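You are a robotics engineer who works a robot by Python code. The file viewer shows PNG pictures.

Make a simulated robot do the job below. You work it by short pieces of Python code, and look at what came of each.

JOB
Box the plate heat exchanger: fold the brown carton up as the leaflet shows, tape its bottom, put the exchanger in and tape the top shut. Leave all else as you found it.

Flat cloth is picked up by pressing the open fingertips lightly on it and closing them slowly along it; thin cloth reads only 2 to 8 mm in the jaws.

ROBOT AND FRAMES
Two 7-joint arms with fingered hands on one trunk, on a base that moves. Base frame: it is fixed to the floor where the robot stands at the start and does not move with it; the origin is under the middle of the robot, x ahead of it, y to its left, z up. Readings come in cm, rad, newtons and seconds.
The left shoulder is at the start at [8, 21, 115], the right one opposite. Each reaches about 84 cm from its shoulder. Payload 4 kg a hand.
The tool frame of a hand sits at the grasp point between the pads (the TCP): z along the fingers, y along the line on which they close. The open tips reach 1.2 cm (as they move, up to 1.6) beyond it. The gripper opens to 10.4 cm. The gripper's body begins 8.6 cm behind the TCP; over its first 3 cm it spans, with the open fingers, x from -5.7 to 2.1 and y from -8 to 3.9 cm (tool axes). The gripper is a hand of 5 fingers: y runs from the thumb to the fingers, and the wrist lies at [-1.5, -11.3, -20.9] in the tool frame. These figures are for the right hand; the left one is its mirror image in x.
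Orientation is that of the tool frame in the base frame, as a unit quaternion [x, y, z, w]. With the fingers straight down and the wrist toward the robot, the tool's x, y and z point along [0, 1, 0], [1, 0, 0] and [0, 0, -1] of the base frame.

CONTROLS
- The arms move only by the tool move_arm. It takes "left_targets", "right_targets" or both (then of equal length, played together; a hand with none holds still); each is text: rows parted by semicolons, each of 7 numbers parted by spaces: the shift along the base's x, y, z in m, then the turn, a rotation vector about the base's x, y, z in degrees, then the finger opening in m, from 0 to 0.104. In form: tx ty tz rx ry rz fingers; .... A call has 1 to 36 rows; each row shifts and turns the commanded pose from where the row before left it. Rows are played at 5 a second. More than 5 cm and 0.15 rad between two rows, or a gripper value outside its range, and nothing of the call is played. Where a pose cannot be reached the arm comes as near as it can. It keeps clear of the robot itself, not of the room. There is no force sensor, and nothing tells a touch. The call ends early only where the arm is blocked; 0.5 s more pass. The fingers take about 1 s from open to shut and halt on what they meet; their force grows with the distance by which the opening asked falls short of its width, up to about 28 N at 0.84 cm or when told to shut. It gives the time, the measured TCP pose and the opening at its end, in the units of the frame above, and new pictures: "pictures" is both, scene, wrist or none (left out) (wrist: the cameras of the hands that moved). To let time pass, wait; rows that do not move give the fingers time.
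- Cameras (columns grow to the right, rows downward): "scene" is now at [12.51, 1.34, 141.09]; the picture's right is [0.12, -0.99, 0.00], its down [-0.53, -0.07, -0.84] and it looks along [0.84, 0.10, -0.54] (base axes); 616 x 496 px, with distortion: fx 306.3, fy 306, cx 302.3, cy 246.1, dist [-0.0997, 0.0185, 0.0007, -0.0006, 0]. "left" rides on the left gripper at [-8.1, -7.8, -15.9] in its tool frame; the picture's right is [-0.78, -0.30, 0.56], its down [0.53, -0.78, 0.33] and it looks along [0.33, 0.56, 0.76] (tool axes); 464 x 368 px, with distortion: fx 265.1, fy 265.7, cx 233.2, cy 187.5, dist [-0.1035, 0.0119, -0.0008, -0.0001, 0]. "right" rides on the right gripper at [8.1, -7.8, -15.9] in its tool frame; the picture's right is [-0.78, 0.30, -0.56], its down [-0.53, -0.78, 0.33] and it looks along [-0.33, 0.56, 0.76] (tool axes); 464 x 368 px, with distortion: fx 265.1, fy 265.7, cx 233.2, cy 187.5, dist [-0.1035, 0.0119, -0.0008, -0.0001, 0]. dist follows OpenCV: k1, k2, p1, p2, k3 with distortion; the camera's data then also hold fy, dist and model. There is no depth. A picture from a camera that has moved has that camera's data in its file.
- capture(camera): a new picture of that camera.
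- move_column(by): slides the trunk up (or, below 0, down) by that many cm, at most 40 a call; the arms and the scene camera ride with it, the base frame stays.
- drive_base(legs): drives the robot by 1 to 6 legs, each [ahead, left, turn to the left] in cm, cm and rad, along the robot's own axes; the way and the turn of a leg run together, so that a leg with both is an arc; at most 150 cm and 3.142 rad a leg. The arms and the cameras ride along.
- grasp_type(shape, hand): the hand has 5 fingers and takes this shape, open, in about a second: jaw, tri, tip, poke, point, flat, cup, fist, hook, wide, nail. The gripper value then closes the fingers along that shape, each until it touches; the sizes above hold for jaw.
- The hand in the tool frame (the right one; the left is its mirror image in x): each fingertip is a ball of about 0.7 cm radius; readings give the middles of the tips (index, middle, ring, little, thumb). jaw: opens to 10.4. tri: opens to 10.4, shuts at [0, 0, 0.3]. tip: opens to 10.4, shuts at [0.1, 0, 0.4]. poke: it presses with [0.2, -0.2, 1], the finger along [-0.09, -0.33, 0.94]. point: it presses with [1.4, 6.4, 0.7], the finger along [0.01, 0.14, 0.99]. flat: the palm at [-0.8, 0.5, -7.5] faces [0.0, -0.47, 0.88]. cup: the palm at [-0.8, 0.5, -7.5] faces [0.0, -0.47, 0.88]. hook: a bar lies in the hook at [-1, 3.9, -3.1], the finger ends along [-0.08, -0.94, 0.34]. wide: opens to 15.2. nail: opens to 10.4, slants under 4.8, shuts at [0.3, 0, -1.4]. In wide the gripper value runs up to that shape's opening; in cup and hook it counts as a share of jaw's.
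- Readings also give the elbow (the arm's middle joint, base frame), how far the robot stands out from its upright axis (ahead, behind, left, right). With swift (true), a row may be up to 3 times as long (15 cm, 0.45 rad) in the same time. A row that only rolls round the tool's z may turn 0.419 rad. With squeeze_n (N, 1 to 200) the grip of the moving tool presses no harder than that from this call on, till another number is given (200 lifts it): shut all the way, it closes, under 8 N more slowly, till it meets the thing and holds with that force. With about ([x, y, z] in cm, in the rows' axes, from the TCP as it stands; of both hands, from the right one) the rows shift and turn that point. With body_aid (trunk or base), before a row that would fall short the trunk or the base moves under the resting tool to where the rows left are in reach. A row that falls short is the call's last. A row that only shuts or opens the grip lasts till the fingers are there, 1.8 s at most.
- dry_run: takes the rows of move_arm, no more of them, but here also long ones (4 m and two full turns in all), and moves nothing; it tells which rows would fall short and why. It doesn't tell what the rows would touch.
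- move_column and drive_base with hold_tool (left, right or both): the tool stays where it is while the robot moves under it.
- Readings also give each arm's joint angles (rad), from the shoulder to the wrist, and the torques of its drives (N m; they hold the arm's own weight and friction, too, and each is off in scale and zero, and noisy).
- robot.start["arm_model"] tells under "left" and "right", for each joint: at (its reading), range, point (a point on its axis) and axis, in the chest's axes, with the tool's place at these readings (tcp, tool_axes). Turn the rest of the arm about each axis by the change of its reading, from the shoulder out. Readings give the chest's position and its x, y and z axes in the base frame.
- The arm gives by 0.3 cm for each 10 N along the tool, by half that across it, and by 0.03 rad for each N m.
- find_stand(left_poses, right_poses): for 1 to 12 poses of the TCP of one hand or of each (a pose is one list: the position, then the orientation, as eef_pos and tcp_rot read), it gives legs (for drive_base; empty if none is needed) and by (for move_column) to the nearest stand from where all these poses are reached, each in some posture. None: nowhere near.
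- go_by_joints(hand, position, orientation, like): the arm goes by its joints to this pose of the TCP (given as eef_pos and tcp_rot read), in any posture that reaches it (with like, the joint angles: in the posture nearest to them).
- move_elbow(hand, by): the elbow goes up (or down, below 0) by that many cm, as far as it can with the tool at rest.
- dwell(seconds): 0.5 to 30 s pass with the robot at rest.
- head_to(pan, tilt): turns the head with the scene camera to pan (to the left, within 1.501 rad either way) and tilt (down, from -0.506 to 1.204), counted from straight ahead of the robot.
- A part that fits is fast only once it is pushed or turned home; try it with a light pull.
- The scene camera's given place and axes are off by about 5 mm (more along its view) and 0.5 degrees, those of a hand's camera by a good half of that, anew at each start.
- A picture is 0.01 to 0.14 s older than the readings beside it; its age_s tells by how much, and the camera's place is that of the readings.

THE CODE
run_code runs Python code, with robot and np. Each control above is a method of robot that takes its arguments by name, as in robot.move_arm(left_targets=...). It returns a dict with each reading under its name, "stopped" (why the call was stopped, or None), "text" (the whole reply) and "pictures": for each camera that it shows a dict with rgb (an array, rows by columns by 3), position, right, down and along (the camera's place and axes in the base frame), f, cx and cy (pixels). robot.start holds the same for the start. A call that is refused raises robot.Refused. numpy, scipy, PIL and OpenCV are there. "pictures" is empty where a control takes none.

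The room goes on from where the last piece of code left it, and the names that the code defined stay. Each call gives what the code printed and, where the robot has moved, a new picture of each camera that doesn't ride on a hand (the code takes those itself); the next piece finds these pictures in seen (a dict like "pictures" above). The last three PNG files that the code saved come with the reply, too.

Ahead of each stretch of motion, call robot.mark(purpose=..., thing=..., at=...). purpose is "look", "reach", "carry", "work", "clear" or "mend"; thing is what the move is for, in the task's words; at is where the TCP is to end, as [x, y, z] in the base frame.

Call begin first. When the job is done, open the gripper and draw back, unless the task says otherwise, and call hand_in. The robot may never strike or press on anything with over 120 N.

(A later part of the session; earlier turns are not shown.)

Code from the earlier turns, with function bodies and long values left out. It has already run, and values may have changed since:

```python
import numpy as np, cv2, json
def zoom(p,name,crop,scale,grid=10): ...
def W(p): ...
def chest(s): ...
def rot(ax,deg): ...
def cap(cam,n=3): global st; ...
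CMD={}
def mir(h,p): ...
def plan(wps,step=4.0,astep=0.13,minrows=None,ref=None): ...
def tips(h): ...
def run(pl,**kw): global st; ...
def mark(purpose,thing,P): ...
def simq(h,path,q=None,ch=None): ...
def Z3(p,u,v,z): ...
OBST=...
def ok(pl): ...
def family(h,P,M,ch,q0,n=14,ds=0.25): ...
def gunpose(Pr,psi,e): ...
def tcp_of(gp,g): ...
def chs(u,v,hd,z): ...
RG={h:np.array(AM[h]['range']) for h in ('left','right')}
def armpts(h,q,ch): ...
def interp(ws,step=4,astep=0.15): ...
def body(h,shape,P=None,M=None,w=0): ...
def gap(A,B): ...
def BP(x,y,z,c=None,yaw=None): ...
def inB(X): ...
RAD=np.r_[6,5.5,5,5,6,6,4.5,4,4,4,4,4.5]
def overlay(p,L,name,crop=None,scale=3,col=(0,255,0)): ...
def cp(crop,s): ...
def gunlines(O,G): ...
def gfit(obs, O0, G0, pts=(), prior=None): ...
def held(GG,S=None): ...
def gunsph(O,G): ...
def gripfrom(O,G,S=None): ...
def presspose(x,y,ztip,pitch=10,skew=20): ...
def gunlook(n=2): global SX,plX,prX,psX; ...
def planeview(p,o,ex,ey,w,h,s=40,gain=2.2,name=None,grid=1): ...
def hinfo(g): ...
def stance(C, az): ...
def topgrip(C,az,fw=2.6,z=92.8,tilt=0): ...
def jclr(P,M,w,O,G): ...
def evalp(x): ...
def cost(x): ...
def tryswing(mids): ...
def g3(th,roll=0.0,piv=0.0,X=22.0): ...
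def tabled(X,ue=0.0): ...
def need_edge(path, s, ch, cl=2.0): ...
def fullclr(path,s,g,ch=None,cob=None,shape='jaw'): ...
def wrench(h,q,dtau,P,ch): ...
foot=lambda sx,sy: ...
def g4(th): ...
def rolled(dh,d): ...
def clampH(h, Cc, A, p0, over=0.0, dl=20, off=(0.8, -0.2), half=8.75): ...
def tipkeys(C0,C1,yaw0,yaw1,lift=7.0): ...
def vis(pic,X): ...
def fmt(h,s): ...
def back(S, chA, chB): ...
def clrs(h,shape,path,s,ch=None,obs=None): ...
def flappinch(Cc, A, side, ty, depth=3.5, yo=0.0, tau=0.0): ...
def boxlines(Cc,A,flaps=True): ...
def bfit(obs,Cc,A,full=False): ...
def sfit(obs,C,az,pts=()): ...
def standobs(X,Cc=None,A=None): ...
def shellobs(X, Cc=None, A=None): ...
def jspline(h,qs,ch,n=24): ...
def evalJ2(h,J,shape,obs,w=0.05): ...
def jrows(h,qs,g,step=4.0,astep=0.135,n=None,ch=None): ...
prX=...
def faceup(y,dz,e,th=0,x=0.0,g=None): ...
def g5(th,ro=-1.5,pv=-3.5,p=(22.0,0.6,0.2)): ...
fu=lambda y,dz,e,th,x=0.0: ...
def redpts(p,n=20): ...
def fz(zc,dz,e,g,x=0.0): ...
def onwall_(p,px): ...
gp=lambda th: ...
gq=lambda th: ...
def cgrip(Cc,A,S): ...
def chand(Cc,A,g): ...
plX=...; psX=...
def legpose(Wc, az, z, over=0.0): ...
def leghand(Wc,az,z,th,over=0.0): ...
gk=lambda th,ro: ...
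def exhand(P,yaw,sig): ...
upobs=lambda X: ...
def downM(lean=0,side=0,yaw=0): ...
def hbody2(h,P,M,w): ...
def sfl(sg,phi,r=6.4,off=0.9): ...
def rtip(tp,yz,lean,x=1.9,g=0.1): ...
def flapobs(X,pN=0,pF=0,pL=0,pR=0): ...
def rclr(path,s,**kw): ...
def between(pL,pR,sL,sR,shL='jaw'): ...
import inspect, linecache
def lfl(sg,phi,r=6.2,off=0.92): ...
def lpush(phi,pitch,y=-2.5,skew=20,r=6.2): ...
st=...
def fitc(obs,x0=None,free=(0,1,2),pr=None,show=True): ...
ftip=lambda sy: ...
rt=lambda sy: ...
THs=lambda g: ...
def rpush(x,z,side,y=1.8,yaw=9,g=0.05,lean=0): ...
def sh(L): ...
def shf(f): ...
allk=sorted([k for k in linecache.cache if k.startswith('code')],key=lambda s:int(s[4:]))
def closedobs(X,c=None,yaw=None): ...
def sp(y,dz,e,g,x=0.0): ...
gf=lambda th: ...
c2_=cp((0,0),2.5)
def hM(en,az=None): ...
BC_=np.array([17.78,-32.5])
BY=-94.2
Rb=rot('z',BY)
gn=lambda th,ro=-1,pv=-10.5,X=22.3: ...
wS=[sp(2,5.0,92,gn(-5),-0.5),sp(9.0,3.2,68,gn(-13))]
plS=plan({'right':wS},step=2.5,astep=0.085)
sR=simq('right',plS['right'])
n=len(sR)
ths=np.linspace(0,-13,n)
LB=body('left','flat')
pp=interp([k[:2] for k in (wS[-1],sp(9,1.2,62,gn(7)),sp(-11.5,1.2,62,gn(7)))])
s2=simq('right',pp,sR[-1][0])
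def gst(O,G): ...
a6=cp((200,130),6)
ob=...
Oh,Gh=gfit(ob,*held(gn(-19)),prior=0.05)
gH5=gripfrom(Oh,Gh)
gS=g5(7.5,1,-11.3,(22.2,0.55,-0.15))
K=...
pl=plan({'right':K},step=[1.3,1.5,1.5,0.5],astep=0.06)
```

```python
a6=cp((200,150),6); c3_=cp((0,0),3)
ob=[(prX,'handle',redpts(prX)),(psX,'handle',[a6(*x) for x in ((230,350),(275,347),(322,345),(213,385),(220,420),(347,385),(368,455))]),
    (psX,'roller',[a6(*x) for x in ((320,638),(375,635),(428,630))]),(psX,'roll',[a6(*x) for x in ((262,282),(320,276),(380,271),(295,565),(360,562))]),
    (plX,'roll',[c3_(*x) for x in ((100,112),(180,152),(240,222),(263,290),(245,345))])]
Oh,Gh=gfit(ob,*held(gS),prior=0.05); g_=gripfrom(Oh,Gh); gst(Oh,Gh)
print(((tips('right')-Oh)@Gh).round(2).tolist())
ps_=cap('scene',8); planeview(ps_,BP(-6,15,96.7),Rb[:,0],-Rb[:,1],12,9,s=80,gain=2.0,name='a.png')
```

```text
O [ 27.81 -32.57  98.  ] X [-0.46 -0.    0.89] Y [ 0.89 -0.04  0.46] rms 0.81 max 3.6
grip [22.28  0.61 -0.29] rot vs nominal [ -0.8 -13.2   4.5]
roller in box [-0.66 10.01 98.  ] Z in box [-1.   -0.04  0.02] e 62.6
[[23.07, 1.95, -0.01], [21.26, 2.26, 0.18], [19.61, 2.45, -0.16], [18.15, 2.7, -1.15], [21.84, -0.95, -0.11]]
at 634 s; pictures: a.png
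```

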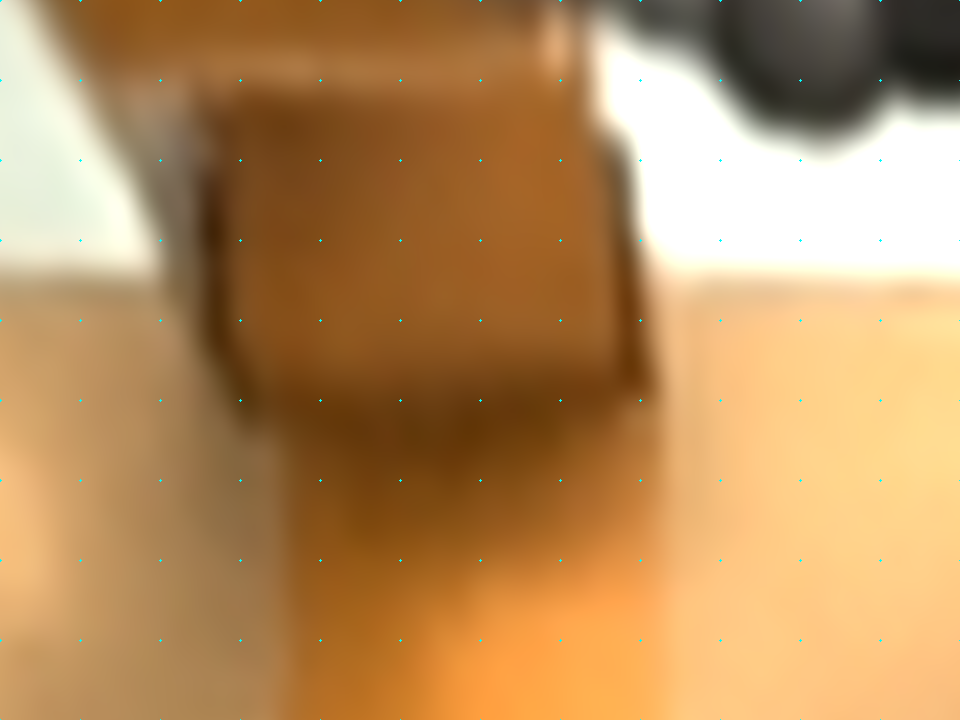

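```python
gS=g5(7.5,0,-12.5,(22.1,0.6,-0.25))
K=[sp(11.5,1.2,61,gS,0.2),sp(11.5,1.2,61,gS,0.2),sp(9.5,1.15,60,gS,0.3),sp(-4.0,1.1,59,gS,0.3)]
pl=plan({'right':K},step=[0.3,1,0.8,1.25],astep=0.06); print(len(pl['right']))
LB=body('left','flat'); print([round(gap(gunsph(*held(gS,p[:2])),LB),1) for p in pl['right']])
if ok(pl) and run(pl):
    gunlook(3); O_,G_=held(gS); gst(O_,G_); overlay(prX,gunlines(O_,G_),'b.png',scale=2); zoom(psX,'a.png',(200,200,340,380),6); overlay(plX,gunlines(O_,G_),'c.png',(0,0,340,260),3)
```

```text
19
[10.4, 10.6, 10.8, 10.8, 10.5, 9.8, 9.1, 8.5, 7.9, 7.2, 6.5, 5.8, 5.1, 4.6, 4.1, 3.3, 2.6, 2.1, 2.0]
dry [19] every row is in reach
right fingertips at the last pose, as now bent (base frame): [[64.9, 7.7, 118.5], [65.9, 8.2, 117.0], [66.9, 8.2, 115.7], [68.0, 7.6, 114.4], [63.0, 7.1, 116.0]]
right tcp [  2.77 -32.   117.37] err [-0.14 -0.04  0.37] rot [-0.4  -2.    0.17] w 1.83 elbow [-32.68 -65.92 104.67] q [-0.923, -0.295, 0.51, 1.895, 2.332, -0.609, -0.932]
[[0.53, 1.47, 0.3], [-1.14, 1.67, 0.29], [-2.61, 1.82, -0.03], [-4.23, 1.76, -1.1], [0.17, -1.61, 0.25]] [-0.9, 0.09, 1.34, 4.38, 0.17, -0.04, 0.56]
roller in box [ 0.4  -3.47 98.51] Z in box [-1. -0. -0.] e 57.0
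at 639 s; pictures: scene, b.png, a.png, c.png
```

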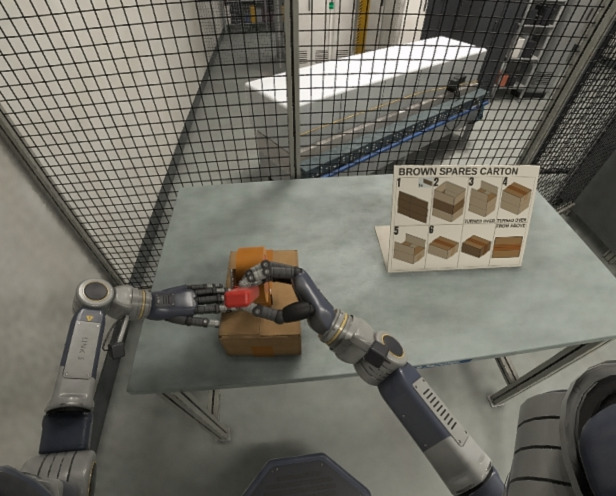

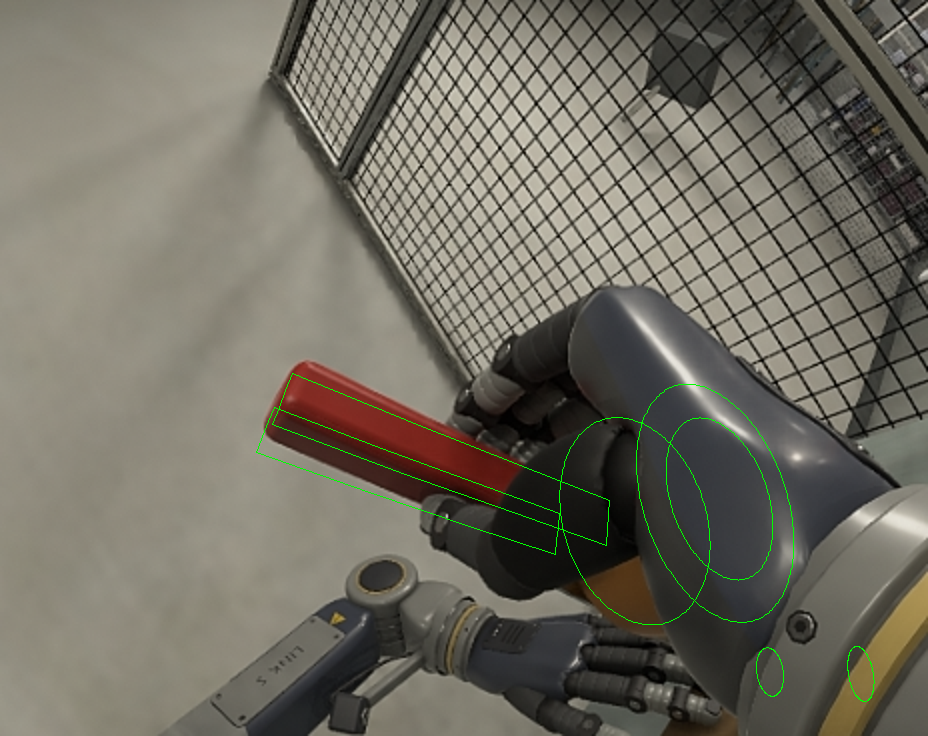

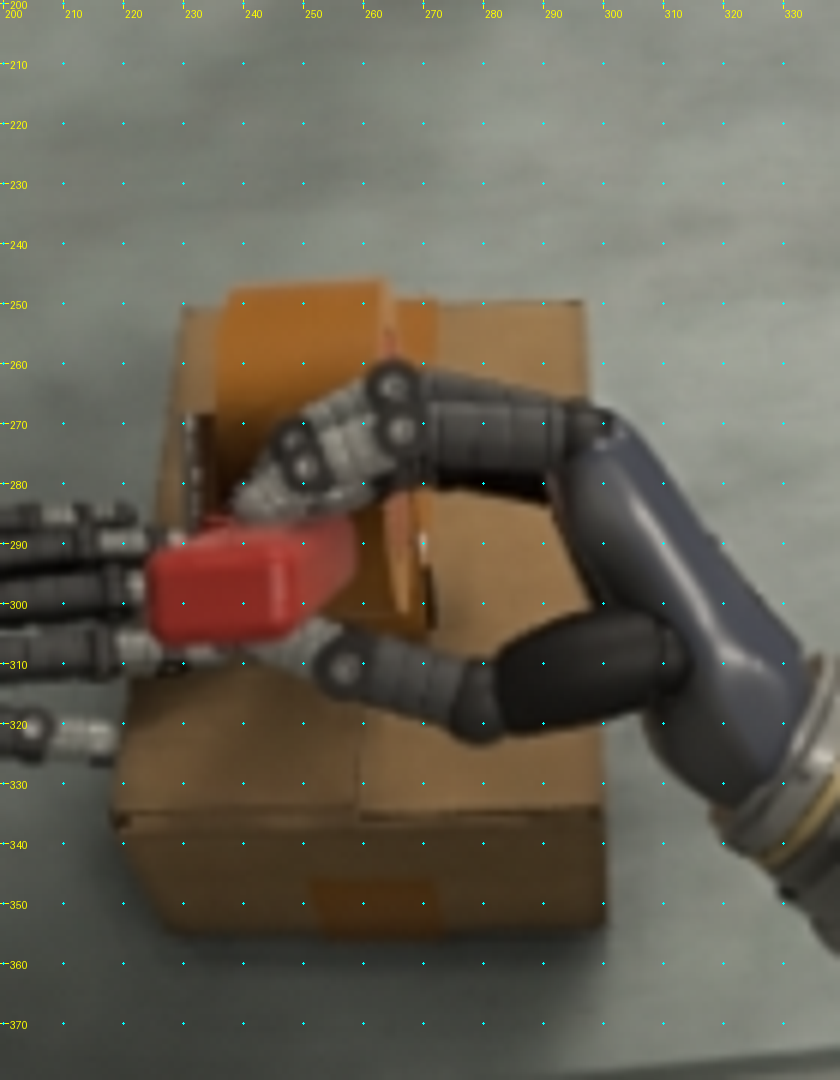

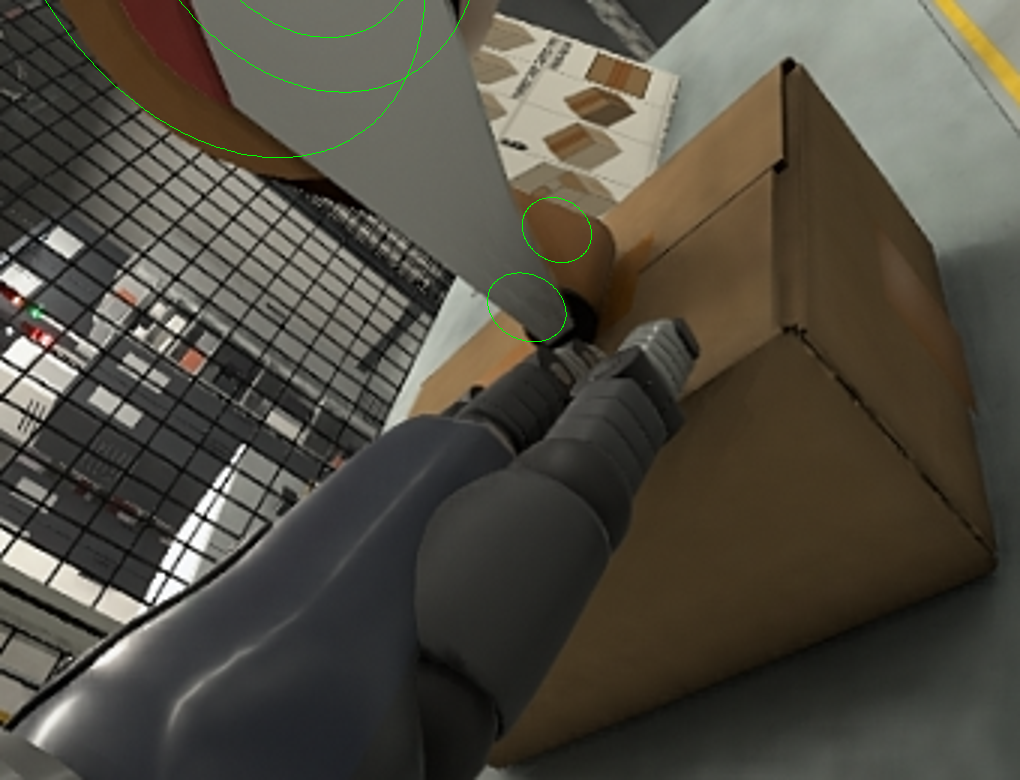

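```python
a6=cp((200,200),6)
ob=[(prX,'handle',redpts(prX)),(psX,'handle',[a6(*x) for x in ((160,550),(145,590),(158,638),(220,643),(285,636),(355,570),(345,522))]),
    (psX,'roll',[a6(*x) for x in ((235,288),(300,283),(380,279),(216,370),(345,618),(400,613))]),
    (plX,'rend',[c3_(*x) for x in ((565,290),(590,300),(599,322),(588,340))]),(plX,'roller',[c3_(*x) for x in ((600,218),(613,250),(610,290))]),
    (plX,'roll',[c3_(*x) for x in ((60,12),(110,85),(180,142),(280,178))])]
Oh,Gh=gfit(ob,*held(gS),prior=0.05); g_=gripfrom(Oh,Gh); gst(Oh,Gh)
print(((tips('right')-Oh)@Gh).round(2).tolist())
pl_=cap('left',6); planeview(pl_,BP(-6,2,96.65),Rb[:,0],-Rb[:,1],12,16,s=50,gain=1.8,name='a.png'); overlay(plX,gunlines(Oh,Gh),'c.png',(120,0,290,140),6)
```

```text
O [ 13.33 -31.51  97.92] X [-0.49 -0.01  0.87] Y [ 0.87 -0.06  0.49] rms 0.76 max 2.4
grip [22.13  0.43 -0.29] rot vs nominal [ -0.2 -15.2   3.9]
roller in box [-0.66 -4.51 97.92] Z in box [-1.   -0.02  0.04] e 60.5
[[22.77, 1.86, 0.02], [21.11, 2.16, 0.1], [19.64, 2.41, -0.15], [17.97, 2.47, -1.13], [22.22, -1.19, -0.08]]
at 639 s; pictures: a.png, c.png
```

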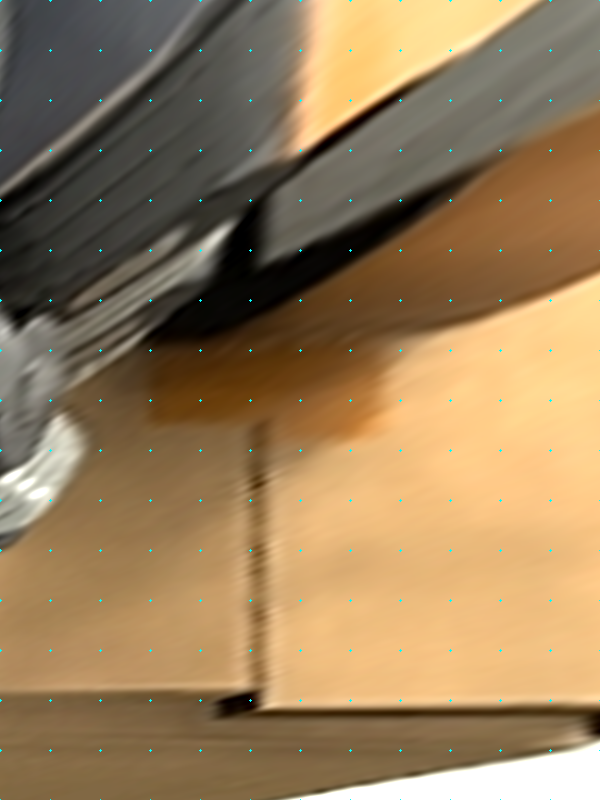

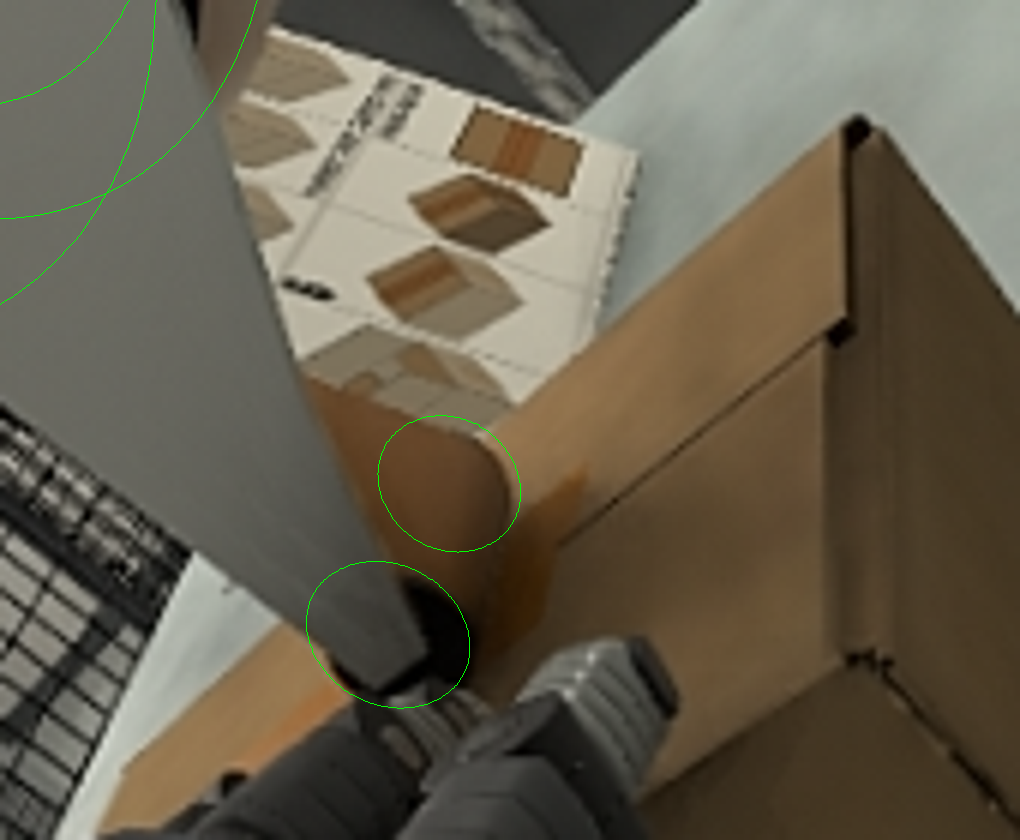

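```python
K=[sp(-10.25,1.0,58.5,gS,0.4)]
pl=plan({'right':K},step=0.95,astep=0.06); print(len(pl['right']))
if ok(pl) and run(pl):
    gunlook(3); O_,G_=held(gS); gst(O_,G_); overlay(prX,gunlines(O_,G_),'b.png',scale=2); zoom(psX,'a.png',(200,220,340,400),6); zoom(plX,'c.png',(150,0,320,140),6)
```

```text
7
dry [7] every row is in reach
right fingertips at the last pose, as now bent (base frame): [[59.0, 5.8, 118.1], [59.9, 6.3, 116.9], [60.8, 6.3, 115.6], [62.0, 5.7, 114.1], [56.7, 5.0, 116.2]]
right tcp [ -3.76 -31.93 117.22] err [-0.27 -0.34  0.41] rot [-0.14 -1.87  0.19] w 1.82 elbow [-37.47 -68.52 107.15] q [-0.738, -0.49, 0.201, 2.021, 2.505, -0.592, -1.204]
[[0.58, 1.53, 0.28], [-1.14, 1.67, 0.29], [-2.81, 1.78, -0.11], [-4.27, 1.78, -1.24], [0.17, -1.61, 0.25]] [-1.15, -2.02, 1.07, 4.93, 0.21, 0.07, 0.54]
roller in box [ 0.72 -9.87 98.43] Z in box [-1. -0. -0.] e 56.6
at 640 s; pictures: scene, b.png, a.png, c.png
```

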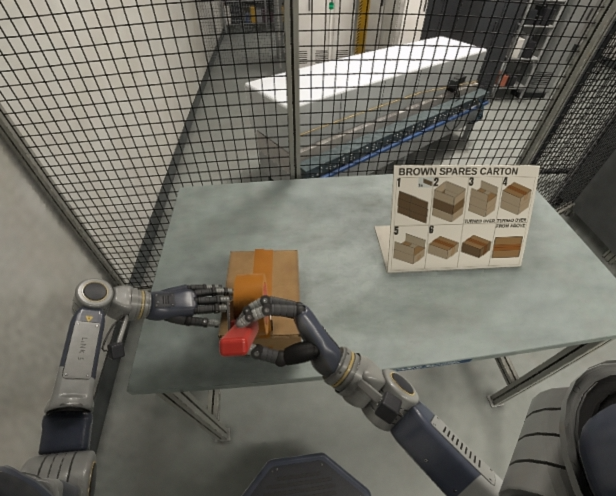

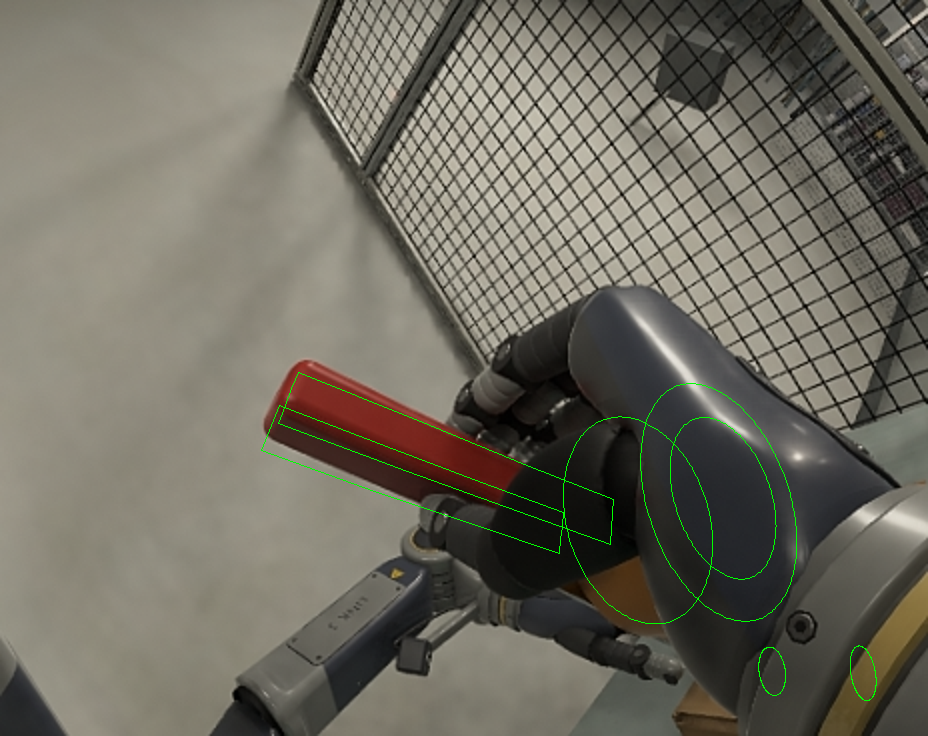

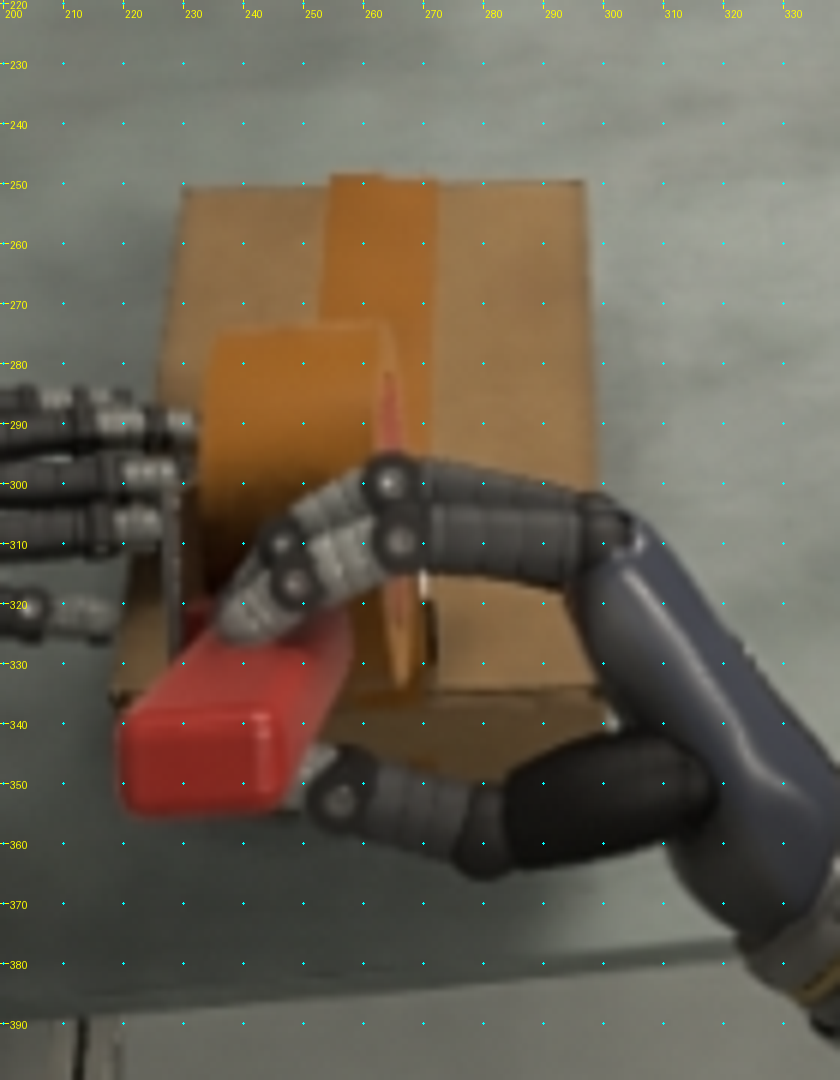

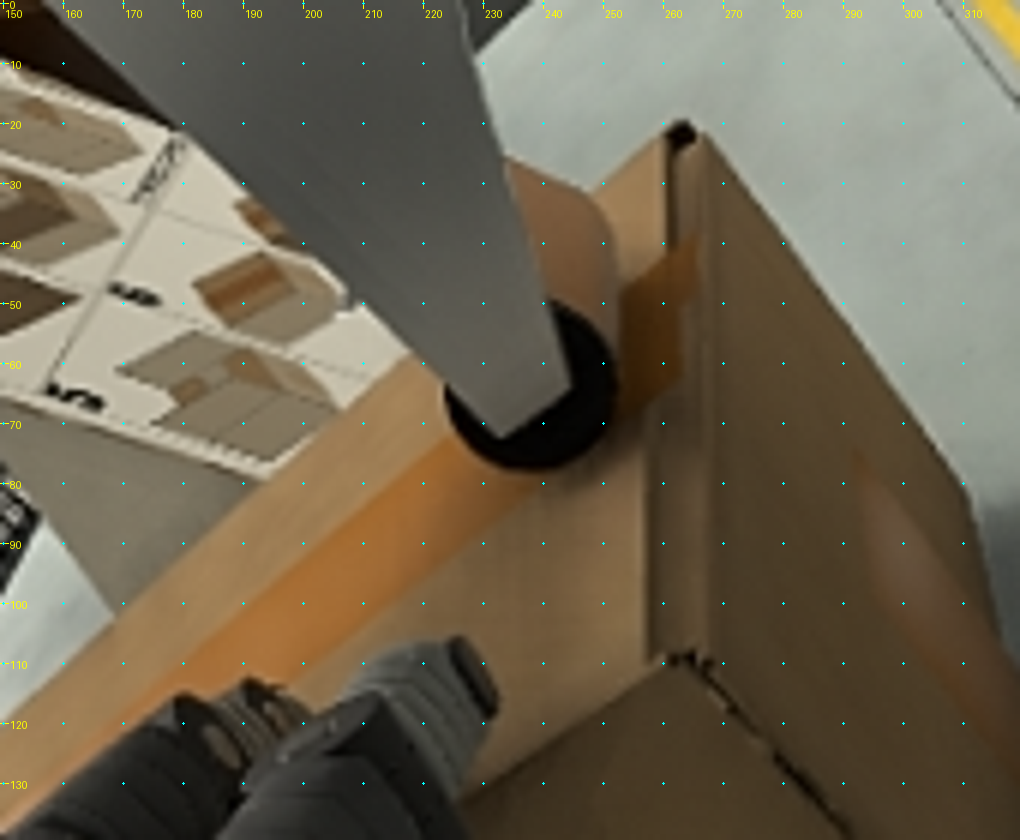

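```python
qR=np.array(st['right_joint angles']); qL=np.array(st['left_joint angles'])
gq=lambda th,pv=-14: g5(th,0,pv,(22.1,0.55,-0.2))
def legH(Wc,az,z,th,over=0.0,pv=-14): return tcp_of(legpose(Wc,az,z,over)[0],gq(th,pv))
def farpath(C,yaw,pv):
    az=yaw+90; n=np.array([np.cos(np.radians(az)),np.sin(np.radians(az))]); Wc=C+n*12.15
    return [tcp_of(gunpose(np.r_[C+n*4,103],az,100),gq(-7,pv)),tcp_of(gunpose(np.r_[Wc+n*4,100],az,115),gq(-3,pv)),tcp_of(gunpose(np.r_[Wc+n*3.5,93],az,145),gq(2,pv)),legH(Wc,az,91.4,0,-1,pv),legH(Wc,az,91.4,0,0.8,pv),legH(Wc,az,93.5,-6,0.8,pv),legH(Wc,az,95.4,-12,0.8,pv)]
def wr(p,h='right'): return p[0]+p[1]@mir(h,[-1.5,-11.3,-20.9])
q0=np.array([-0.7,0.4,0.75,1.7,1.1,-0.95,0.7])
for pv in (-14,-4):
  for C,yaw in ((BC_,BY),(np.array([14.5,-32.5]),BY),(np.array([15,-32.5]),-110)):
    ws=farpath(C,yaw,pv); print('pv',pv,C,yaw,'tcp',ws[-1][0].round(1),'wrist',wr(ws[-1]).round(1),wr(ws[4]).round(1))
    for stand in [(-17,-38,0,125),(-17,-42,15,122),(-17.5,-45,25,122),(-22,-40,10,122)]:
        ch_=chs(*stand); pp=interp(ws); s=simq('right',pp,q0,ch_)
        lf=min((OBST['leaflet'](A)-RAD).min() for A in [armpts('right',x[0],ch_) for x in s]); tb=min((OBST['table'](A)-RAD).min() for A in [armpts('right',x[0],ch_) for x in s]); bx=min((closedobs(A,C,yaw)-RAD).min() for A in [armpts('right',x[0],ch_) for x in s])
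        print('   ',stand,fmt('right',s),s[-1][0].round(2),'elb',s[-1][2].round(0),'leaf %.1f table %.1f box %.1f'%(lf,tb,bx))
```

```text
pv -14 [ 17.78 -32.5 ] -94.2 tcp [ 52.4 -35.2  96. ] wrist [ 44.1 -56.  104.2] [ 41.4 -55.6 107.1]
    (-17, -38, 0, 125) e0.0 m[1.1, 1.2, 1.9, 0.4, 2.0, 0.7, 1.9] [-0.22  1.    0.67  0.48  0.52 -1.22  1.12] elb [ 14. -53. 108.] leaf 8.9 table 5.5 box 3.0
    (-17, -42, 15, 122) e0.0 m[1.2, 1.3, 1.8, 0.3, 2.2, 0.6, 1.7] [-0.19  0.85  0.81  0.95  0.46 -1.41  1.26] elb [ 15. -50. 101.] leaf 8.9 table 2.8 box 0.8
    (-17.5, -45, 25, 122) e0.0 m[1.3, 1.4, 1.7, 0.3, 2.2, 0.5, 1.7] [-0.12  0.8   0.9   1.09  0.44 -1.46  1.28] elb [ 15. -49. 100.] leaf 8.9 table 2.4 box 0.1
    (-22, -40, 10, 122) e0.0 m[1.3, 1.1, 1.9, 0.4, 2.1, 0.7, 1.8] [-0.04  1.08  0.7   0.44  0.46 -1.23  1.16] elb [ 14. -53. 107.] leaf 8.9 table 4.6 box 1.3
pv -14 [ 14.5 -32.5] -94.2 tcp [ 49.1 -35.2  96. ] wrist [ 40.8 -56.  104.2] [ 38.2 -55.6 107.1]
    (-17, -38, 0, 125) e0.0 m[1.1, 1.3, 1.9, 0.4, 2.1, 0.7, 1.8] [-0.33  0.87  0.71  0.76  0.53 -1.32  1.19] elb [ 11. -51. 105.] leaf 8.4 table 5.0 box 2.6
    (-17, -42, 15, 122) e0.0 m[1.2, 1.4, 1.7, 0.2, 2.2, 0.5, 1.7] [-0.28  0.76  0.85  1.13  0.49 -1.47  1.31] elb [ 12. -49.  99.] leaf 8.4 table 1.9 box 0.6
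    (-17.5, -45, 25, 122) e0.0 m[1.2, 1.4, 1.6, 0.1, 2.3, 0.5, 1.7] [-0.22  0.71  0.94  1.26  0.48 -1.5   1.32] elb [ 12. -48.  99.] leaf 8.4 table 1.6 box 0.1
    (-22, -40, 10, 122) e0.0 m[1.3, 1.2, 1.8, 0.4, 2.1, 0.6, 1.8] [-0.15  0.95  0.74  0.73  0.46 -1.35  1.22] elb [ 11. -51. 103.] leaf 8.4 table 3.7 box 0.9
pv -14 [ 15.  -32.5] -110 tcp [ 47.5 -44.6  96. ] wrist [ 33.9 -62.3 104.2] [ 31.5 -61.2 107.1]
    (-17, -38, 0, 125) e0.0 m[0.9, 1.4, 1.7, 0.2, 2.3, 0.7, 1.7] [-0.42  0.68  0.89  1.16  0.52 -1.35  1.31] elb [  6. -50. 101.] leaf 2.8 table 5.2 box 5.1
    (-17, -42, 15, 122) e0.0 m[0.9, 1.4, 1.5, 0.1, 2.4, 0.5, 1.6] [-0.38  0.6   1.04  1.46  0.5  -1.47  1.41] elb [  8. -49.  97.] leaf 2.8 table 1.3 box 2.9
    (-17.5, -45, 25, 122) e0.0 m[0.9, 1.4, 1.4, 0.0, 2.4, 0.5, 1.6] [-0.32  0.55  1.14  1.57  0.51 -1.49  1.43] elb [  8. -49.  96.] leaf 2.8 table 0.8 box 2.6
    (-22, -40, 10, 122) e0.0 m[1.1, 1.4, 1.6, 0.3, 2.4, 0.6, 1.7] [-0.25  0.78  0.93  1.15  0.42 -1.39  1.34] elb [  7. -50. 100.] leaf 2.8 table 3.6 box 3.3
pv -4 [ 17.78 -32.5 ] -94.2 tcp [ 52.4 -35.2  96. ] wrist [ 40.6 -54.5 103.6] [ 38.2 -54.3 105.7]
    (-17, -38, 0, 125) e0.0 m[1.0, 1.3, 1.8, 0.5, 1.9, 0.8, 1.7] [-0.36  0.87  0.74  0.74  0.53 -1.14  1.27] elb [ 11. -50. 105.] leaf 9.8 table 5.2 box 2.5
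    (-17, -42, 15, 122) e0.0 m[1.1, 1.4, 1.7, 0.3, 2.1, 0.7, 1.6] [-0.33  0.76  0.87  1.12  0.47 -1.29  1.4 ] elb [ 12. -48.  99.] leaf 9.8 table 1.2 box 0.8
    (-17.5, -45, 25, 122) e0.0 m[1.1, 1.4, 1.6, 0.3, 2.1, 0.7, 1.6] [-0.26  0.71  0.95  1.24  0.46 -1.32  1.41] elb [ 12. -48.  99.] leaf 9.8 table 0.7 box 0.4
    (-22, -40, 10, 122) e0.0 m[1.2, 1.2, 1.8, 0.6, 2.0, 0.8, 1.7] [-0.18  0.95  0.77  0.72  0.46 -1.17  1.31] elb [ 11. -50. 103.] leaf 9.8 table 3.4 box 0.9
pv -4 [ 14.5 -32.5] -94.2 tcp [ 49.1 -35.2  96. ] wrist [ 37.4 -54.5 103.6] [ 34.9 -54.3 105.7]
    (-17, -38, 0, 125) e0.0 m[1.0, 1.4, 1.8, 0.4, 1.9, 0.8, 1.7] [-0.46  0.76  0.78  0.95  0.55 -1.21  1.32] elb [  8. -49. 102.] leaf 9.8 table 5.2 box 2.2
    (-17, -42, 15, 122) e0.0 m[1.0, 1.4, 1.7, 0.2, 2.1, 0.7, 1.6] [-0.42  0.66  0.91  1.28  0.5  -1.32  1.45] elb [  9. -48.  98.] leaf 9.8 table 1.1 box 0.8
    (-17.5, -45, 25, 122) e0.0 m[1.0, 1.3, 1.6, 0.2, 2.2, 0.7, 1.5] [-0.36  0.62  1.    1.39  0.5  -1.34  1.46] elb [  9. -48.  97.] leaf 9.8 table 0.5 box 0.5
    (-22, -40, 10, 122) e0.0 m[1.1, 1.3, 1.8, 0.5, 2.0, 0.8, 1.6] [-0.29  0.85  0.81  0.94  0.47 -1.24  1.35] elb [  8. -49. 101.] leaf 9.8 table 3.4 box 0.5
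pv -4 [ 15.  -32.5] -110 tcp [ 47.5 -44.6  96. ] wrist [ 31.  -59.9 103.6] [ 28.7 -59.  105.7]
    (-17, -38, 0, 125) e0.0 m[0.8, 1.2, 1.6, 0.3, 2.2, 0.8, 1.5] [-0.57  0.59  0.95  1.29  0.53 -1.18  1.46] elb [  3. -49.  99.] leaf 5.9 table 5.2 box 5.3
    (-17, -42, 15, 122) e0.0 m[0.8, 1.2, 1.5, 0.1, 2.3, 0.7, 1.3] [-0.53  0.49  1.07  1.57  0.52 -1.26  1.59] elb [  4. -50.  95.] leaf 5.9 table 1.2 box 4.9
    (-17.5, -45, 25, 122) e0.0 m[0.8, 1.1, 1.4, 0.1, 2.3, 0.8, 1.1] [-0.47  0.41  1.13  1.67  0.55 -1.25  1.64] elb [  4. -51.  94.] leaf 5.9 table 0.5 box 6.0
    (-22, -40, 10, 122) e0.0 m[0.9, 1.4, 1.6, 0.3, 2.3, 0.8, 1.5] [-0.39  0.69  0.98  1.29  0.43 -1.24  1.48] elb [  4. -48.  98.] leaf 5.9 table 3.6 box 3.5
at 640 s; pictures: none, as the robot has not moved
```

```python
ws=farpath(BC_,BY,-14); LH=CMD['left']
for stand in [(-17,-37,1,132.7),(-17,-37,8,132.7),(-17,-37,1,129),(-17,-37,6,128),(-17,-37,1,126),(-18,-37,10,128),(-17,-37,12,132.7)]:
    ch_=chs(*stand); pp=interp(ws); s=simq('right',pp,q0,ch_)
    A_=[armpts('right',x[0],ch_) for x in s]
    lf=min((OBST['leaflet'](A)-RAD).min() for A in A_); tb=min((OBST['table'](A)-RAD).min() for A in A_); bx=min((closedobs(A)-RAD).min() for A in A_)
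    print(stand,fmt('right',s),s[-1][0].round(2),'elb',s[-1][2].round(0),'leaf %.1f table %.1f box %.1f'%(lf,tb,bx))
    q=qL.copy()
    for t in np.linspace(0,1,7)[1:]:
        c_=chs(*(np.array([-33.7,-37,1,132.7])*(1-t)+np.array(stand)*t)); r=simq('left',[LH],q,c_); q=r[0][0]
    print('     left',fmt('left',r),q.round(2),'elbow',r[0][2].round(0),'wrist',r[0][3].round(0))
print([k for k in OBST]); 
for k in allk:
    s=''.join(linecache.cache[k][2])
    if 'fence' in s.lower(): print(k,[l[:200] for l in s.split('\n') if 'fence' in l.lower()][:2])
```

```text
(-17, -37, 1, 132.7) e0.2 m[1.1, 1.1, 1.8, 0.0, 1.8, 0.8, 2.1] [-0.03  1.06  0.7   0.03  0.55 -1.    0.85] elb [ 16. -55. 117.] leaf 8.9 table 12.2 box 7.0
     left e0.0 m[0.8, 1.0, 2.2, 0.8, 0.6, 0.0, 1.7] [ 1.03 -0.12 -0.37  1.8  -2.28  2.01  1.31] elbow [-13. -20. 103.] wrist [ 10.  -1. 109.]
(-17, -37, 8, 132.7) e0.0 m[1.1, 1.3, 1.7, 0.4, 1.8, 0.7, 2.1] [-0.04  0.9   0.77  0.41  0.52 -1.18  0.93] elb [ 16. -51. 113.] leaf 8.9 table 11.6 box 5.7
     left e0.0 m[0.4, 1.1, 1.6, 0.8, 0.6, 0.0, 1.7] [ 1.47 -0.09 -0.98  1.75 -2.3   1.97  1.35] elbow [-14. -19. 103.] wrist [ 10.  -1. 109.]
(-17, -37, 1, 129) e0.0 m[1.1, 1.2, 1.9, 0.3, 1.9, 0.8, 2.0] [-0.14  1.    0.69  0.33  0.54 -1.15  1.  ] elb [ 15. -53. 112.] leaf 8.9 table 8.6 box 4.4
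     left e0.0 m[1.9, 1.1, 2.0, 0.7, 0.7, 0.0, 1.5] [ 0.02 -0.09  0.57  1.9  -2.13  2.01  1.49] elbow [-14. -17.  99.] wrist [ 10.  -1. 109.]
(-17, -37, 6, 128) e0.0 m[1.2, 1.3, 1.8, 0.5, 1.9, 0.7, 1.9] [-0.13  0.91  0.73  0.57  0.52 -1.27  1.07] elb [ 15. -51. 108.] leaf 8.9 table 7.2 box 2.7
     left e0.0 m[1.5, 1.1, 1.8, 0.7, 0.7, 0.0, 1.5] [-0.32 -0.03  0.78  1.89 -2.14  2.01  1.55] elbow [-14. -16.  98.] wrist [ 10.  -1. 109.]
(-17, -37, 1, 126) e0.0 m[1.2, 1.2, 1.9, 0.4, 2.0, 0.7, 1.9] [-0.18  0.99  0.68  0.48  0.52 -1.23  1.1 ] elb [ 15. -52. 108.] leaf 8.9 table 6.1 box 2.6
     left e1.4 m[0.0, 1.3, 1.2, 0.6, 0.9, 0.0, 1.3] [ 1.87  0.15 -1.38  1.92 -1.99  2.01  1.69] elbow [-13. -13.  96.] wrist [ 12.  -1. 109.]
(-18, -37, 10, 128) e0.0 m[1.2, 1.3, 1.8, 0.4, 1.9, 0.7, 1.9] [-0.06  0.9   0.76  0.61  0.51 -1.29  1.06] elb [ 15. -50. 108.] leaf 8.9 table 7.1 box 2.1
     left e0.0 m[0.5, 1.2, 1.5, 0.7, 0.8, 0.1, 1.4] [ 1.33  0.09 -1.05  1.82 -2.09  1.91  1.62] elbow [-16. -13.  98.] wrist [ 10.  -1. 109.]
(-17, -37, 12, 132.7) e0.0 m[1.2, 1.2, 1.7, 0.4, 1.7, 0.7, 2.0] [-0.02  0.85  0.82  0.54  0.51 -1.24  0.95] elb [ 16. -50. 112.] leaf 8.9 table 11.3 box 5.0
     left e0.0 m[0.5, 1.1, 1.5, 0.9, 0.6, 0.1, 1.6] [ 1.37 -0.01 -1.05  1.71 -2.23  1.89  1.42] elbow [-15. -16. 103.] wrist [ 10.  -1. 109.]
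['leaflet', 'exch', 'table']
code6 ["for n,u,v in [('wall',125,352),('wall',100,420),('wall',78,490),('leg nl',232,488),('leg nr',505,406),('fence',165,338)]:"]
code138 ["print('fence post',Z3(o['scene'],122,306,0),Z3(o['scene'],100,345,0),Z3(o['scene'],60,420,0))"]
at 640 s; pictures: none, as the robot has not moved
```

```python
STD=(-17.5,-37.5,10,132.7); ch1=chs(*STD)
for skew in (15,30,45):
  for pitch in (13,28):
    for y in (-3,4):
      p=presspose(-3.5,y,96.3,pitch,skew); fam=family('left',p[0],p[1],ch1,np.array([1.0,0.3,-0.9,1.8,-1.9,1.6,1.5]),n=8)
      if not fam: continue
      best=max(fam,key=lambda f:min(np.minimum(f[0]-RG['left'][:,0],RG['left'][:,1]-f[0])))
      print(skew,pitch,y,'marg %.2f'%min(np.minimum(best[0]-RG['left'][:,0],RG['left'][:,1]-best[0])),best[0].round(2),'elb',best[1].round(0),'wrist',wr(p,'left').round(0))
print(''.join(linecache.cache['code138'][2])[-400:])
print([Z3(psX,a,b,0).round(0) for a,b in ((128,300),(100,345),(60,420))], Z3(psX,120,283,0).round(0))
```

```text
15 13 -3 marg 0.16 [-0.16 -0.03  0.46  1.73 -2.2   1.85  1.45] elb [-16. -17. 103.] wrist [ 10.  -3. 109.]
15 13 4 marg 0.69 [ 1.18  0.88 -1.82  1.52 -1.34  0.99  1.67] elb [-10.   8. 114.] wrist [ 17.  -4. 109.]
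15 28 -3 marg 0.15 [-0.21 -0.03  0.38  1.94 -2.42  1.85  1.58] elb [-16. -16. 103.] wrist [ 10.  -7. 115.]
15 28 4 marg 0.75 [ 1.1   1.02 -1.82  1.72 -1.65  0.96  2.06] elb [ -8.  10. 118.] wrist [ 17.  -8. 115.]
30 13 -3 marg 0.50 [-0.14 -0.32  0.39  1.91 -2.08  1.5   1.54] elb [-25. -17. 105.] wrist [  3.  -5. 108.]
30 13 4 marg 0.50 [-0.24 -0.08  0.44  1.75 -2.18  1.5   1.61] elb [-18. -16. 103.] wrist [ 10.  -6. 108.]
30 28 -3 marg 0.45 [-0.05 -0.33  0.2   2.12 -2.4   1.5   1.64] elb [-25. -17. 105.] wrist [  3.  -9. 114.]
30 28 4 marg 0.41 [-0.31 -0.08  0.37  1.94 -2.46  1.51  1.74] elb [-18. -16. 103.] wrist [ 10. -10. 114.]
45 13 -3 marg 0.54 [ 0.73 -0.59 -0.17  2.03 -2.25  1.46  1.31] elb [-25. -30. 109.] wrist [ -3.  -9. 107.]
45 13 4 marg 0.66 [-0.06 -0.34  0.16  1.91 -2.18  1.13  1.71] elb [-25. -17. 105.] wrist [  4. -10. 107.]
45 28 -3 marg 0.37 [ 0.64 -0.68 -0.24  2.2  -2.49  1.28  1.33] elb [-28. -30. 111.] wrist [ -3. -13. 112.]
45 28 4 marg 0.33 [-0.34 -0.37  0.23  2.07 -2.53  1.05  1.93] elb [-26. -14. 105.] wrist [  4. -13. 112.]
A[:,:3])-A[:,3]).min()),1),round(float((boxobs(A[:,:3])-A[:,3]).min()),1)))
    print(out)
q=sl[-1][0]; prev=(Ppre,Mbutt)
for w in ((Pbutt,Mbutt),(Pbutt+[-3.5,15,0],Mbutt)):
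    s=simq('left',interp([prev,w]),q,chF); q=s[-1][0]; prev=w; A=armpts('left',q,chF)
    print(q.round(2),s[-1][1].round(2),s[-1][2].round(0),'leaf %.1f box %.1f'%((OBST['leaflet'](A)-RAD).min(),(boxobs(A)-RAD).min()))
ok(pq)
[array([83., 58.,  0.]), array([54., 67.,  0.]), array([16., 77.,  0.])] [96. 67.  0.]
at 640 s; pictures: none, as the robot has not moved
```

```python
ch0=chest(st); STD=(-17.5,-37.5,10,132.7); ch1=chs(*STD)
azF=BY+90; nF=Rb[:2,1]; WF=BC_+nF*12.15
S1=tcp_of(gunpose(np.r_[BC_+nF*12.5,103],azF+3,108),gq(-4)); S0=back(S1,ch0,ch1); print(S0[0].round(1),inB(held(gq(-4),S0)[0]).round(1))
K=[sp(-8,1.1,61,gq(6),0.2),sp(-5.5,1.3,69,gq(0),0.2),sp(-4.0,1.7,79,gq(-9),0.2),sp(-3.5,4.5,92,gq(-8),0.8),S0+(0.0,)]
LH=CMD['left']; LHov=presspose(-6.0,3.0,99.3,15,22)
KL=[LH,LH,LH,(LH[0]+[0,0.3,2.2],LH[1]),LHov]
pl=plan({'right':K,'left':KL},step=[1.1,1.8,1.8,2.5,3],astep=0.075); sR=simq('right',pl['right']); sL=simq('left',pl['left']); print(len(sR),fmt('right',sR),sR[-1][0].round(2),fmt('left',sL),'dq',np.abs(np.diff([x[0] for x in sR],axis=0)).max().round(2))
ths=np.interp(np.arange(len(sR)),[0,2,6,10,len(sR)],[7,6,0,-9,-4])
print('left gap',[round(gap(gunsph(*held(gq(t),p[:2])),body('left','flat',*l[:2])),1) for p,l,t in zip(pl['right'],pl['left'],ths)])
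print('box gap',[round(float((lambda g:(closedobs(g[:,:3])-g[:,3]).min())(gunsph(*held(gq(t),p[:2])))),1) for p,t in zip(pl['right'],ths)])
q=sL[-1][0]
for t in np.linspace(0,1,7)[1:]:
    c_=chs(*(np.array([-33.7,-37,1,132.7])*(1-t)+np.array(STD)*t)); r=simq('left',[LHov],q,c_); q=r[0][0]; print(q.round(2),r[0][2].round(0))
print(ok(pl))
```

```text
[ 21.  -42.1 123.8] [  8.3  -3.4 103. ]
20 e0.0 m[0.7, 0.7, 1.6, 0.6, 0.4, 0.7, 1.9] [-0.63  0.53  0.96  1.79  0.93 -1.31  0.65] e0.0 m[0.9, 1.5, 1.6, 1.2, 1.0, 0.5, 1.3] dq 0.15
left gap [3.4, 3.1, 2.8, 2.6, 2.4, 2.4, 2.5, 2.3, 2.2, 2.2, 2.2, 2.4, 2.7, 3.0, 3.3, 3.8, 5.1, 7.0, 9.2, 11.8]
box gap [-0.4, -0.4, -0.3, -0.4, -0.3, -0.3, -0.2, -0.2, -0.2, -0.1, 0.1, 0.7, 1.5, 2.3, 2.8, 3.1, 3.4, 3.8, 4.2, 4.6]
[ 0.89  0.56 -0.9   1.35 -1.86  1.41  1.75] [-17.  -3. 107.]
[ 0.95  0.49 -0.93  1.43 -1.89  1.44  1.76] [-16.  -4. 106.]
[ 1.    0.42 -0.96  1.51 -1.93  1.49  1.76] [-16.  -5. 105.]
[ 1.07  0.35 -0.99  1.59 -1.97  1.54  1.74] [-16.  -6. 104.]
[ 1.14  0.27 -1.02  1.66 -2.02  1.61  1.72] [-15.  -8. 104.]
[ 1.22  0.18 -1.04  1.73 -2.08  1.68  1.68] [-14. -11. 103.]
dry [20, 20] every row is in reach
left fingertips at the last pose, as now bent (base frame): [[77.1, 18.1, 99.4], [79.6, 18.8, 99.3], [80.7, 20.8, 99.7], [80.7, 24.3, 99.9], [72.0, 19.8, 100.2]]
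right fingertips at the last pose, as now bent (base frame): [[86.2, 4.9, 124.4], [86.1, 5.0, 122.7], [86.1, 4.7, 120.9], [86.2, 3.7, 119.4], [83.1, 4.1, 124.2]]
True
at 640 s; pictures: scene
```

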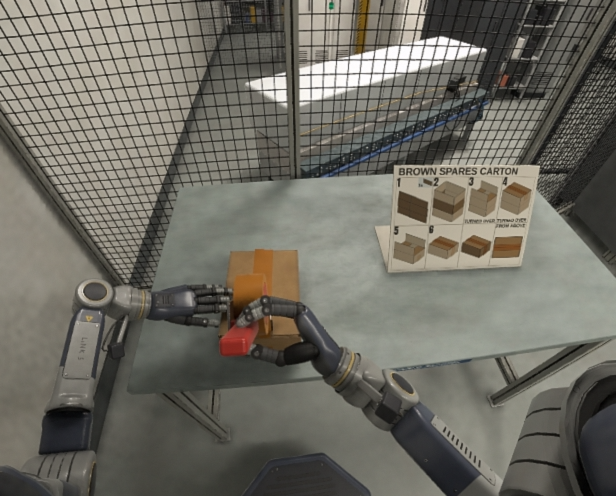

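```python
mark('clear','tape gun',S0[0])
if run(pl):
    gunlook(3); O_,G_=held(gq(-4)); overlay(prX,gunlines(O_,G_),'b.png',scale=2); zoom(psX,'a.png',(200,140,370,370),4.5); zoom(plX,'c.png',(0,0,464,368),2.5,20)
```

```text
right tcp [ 20.99 -42.08 123.79] err [ 0.03 -0.02 -0.06] rot [-0.08 -0.13  0.1 ] w 1.84 elbow [-15.58 -48.28 106.4 ] q [-0.634, 0.518, 0.962, 1.813, 0.939, -1.316, 0.658]
left tcp [ 17.84 -17.56  94.73] err [ 0.06  0.04 -0.08] rot [-0.02  0.17 -0.28] w 0.0 elbow [-17.03  -2.8  107.8 ] q [0.846, 0.618, -0.874, 1.257, -1.826, 1.379, 1.738]
[[0.39, 1.63, 0.37], [-1.11, 1.56, 0.27], [-2.72, 1.51, -0.1], [-4.24, 1.54, -1.33], [-0.2, -1.46, 0.17]] [-0.49, 10.66, -1.17, 6.81, 1.88, 1.19, 0.15]
at 646 s; pictures: scene, b.png, a.png, c.png
```

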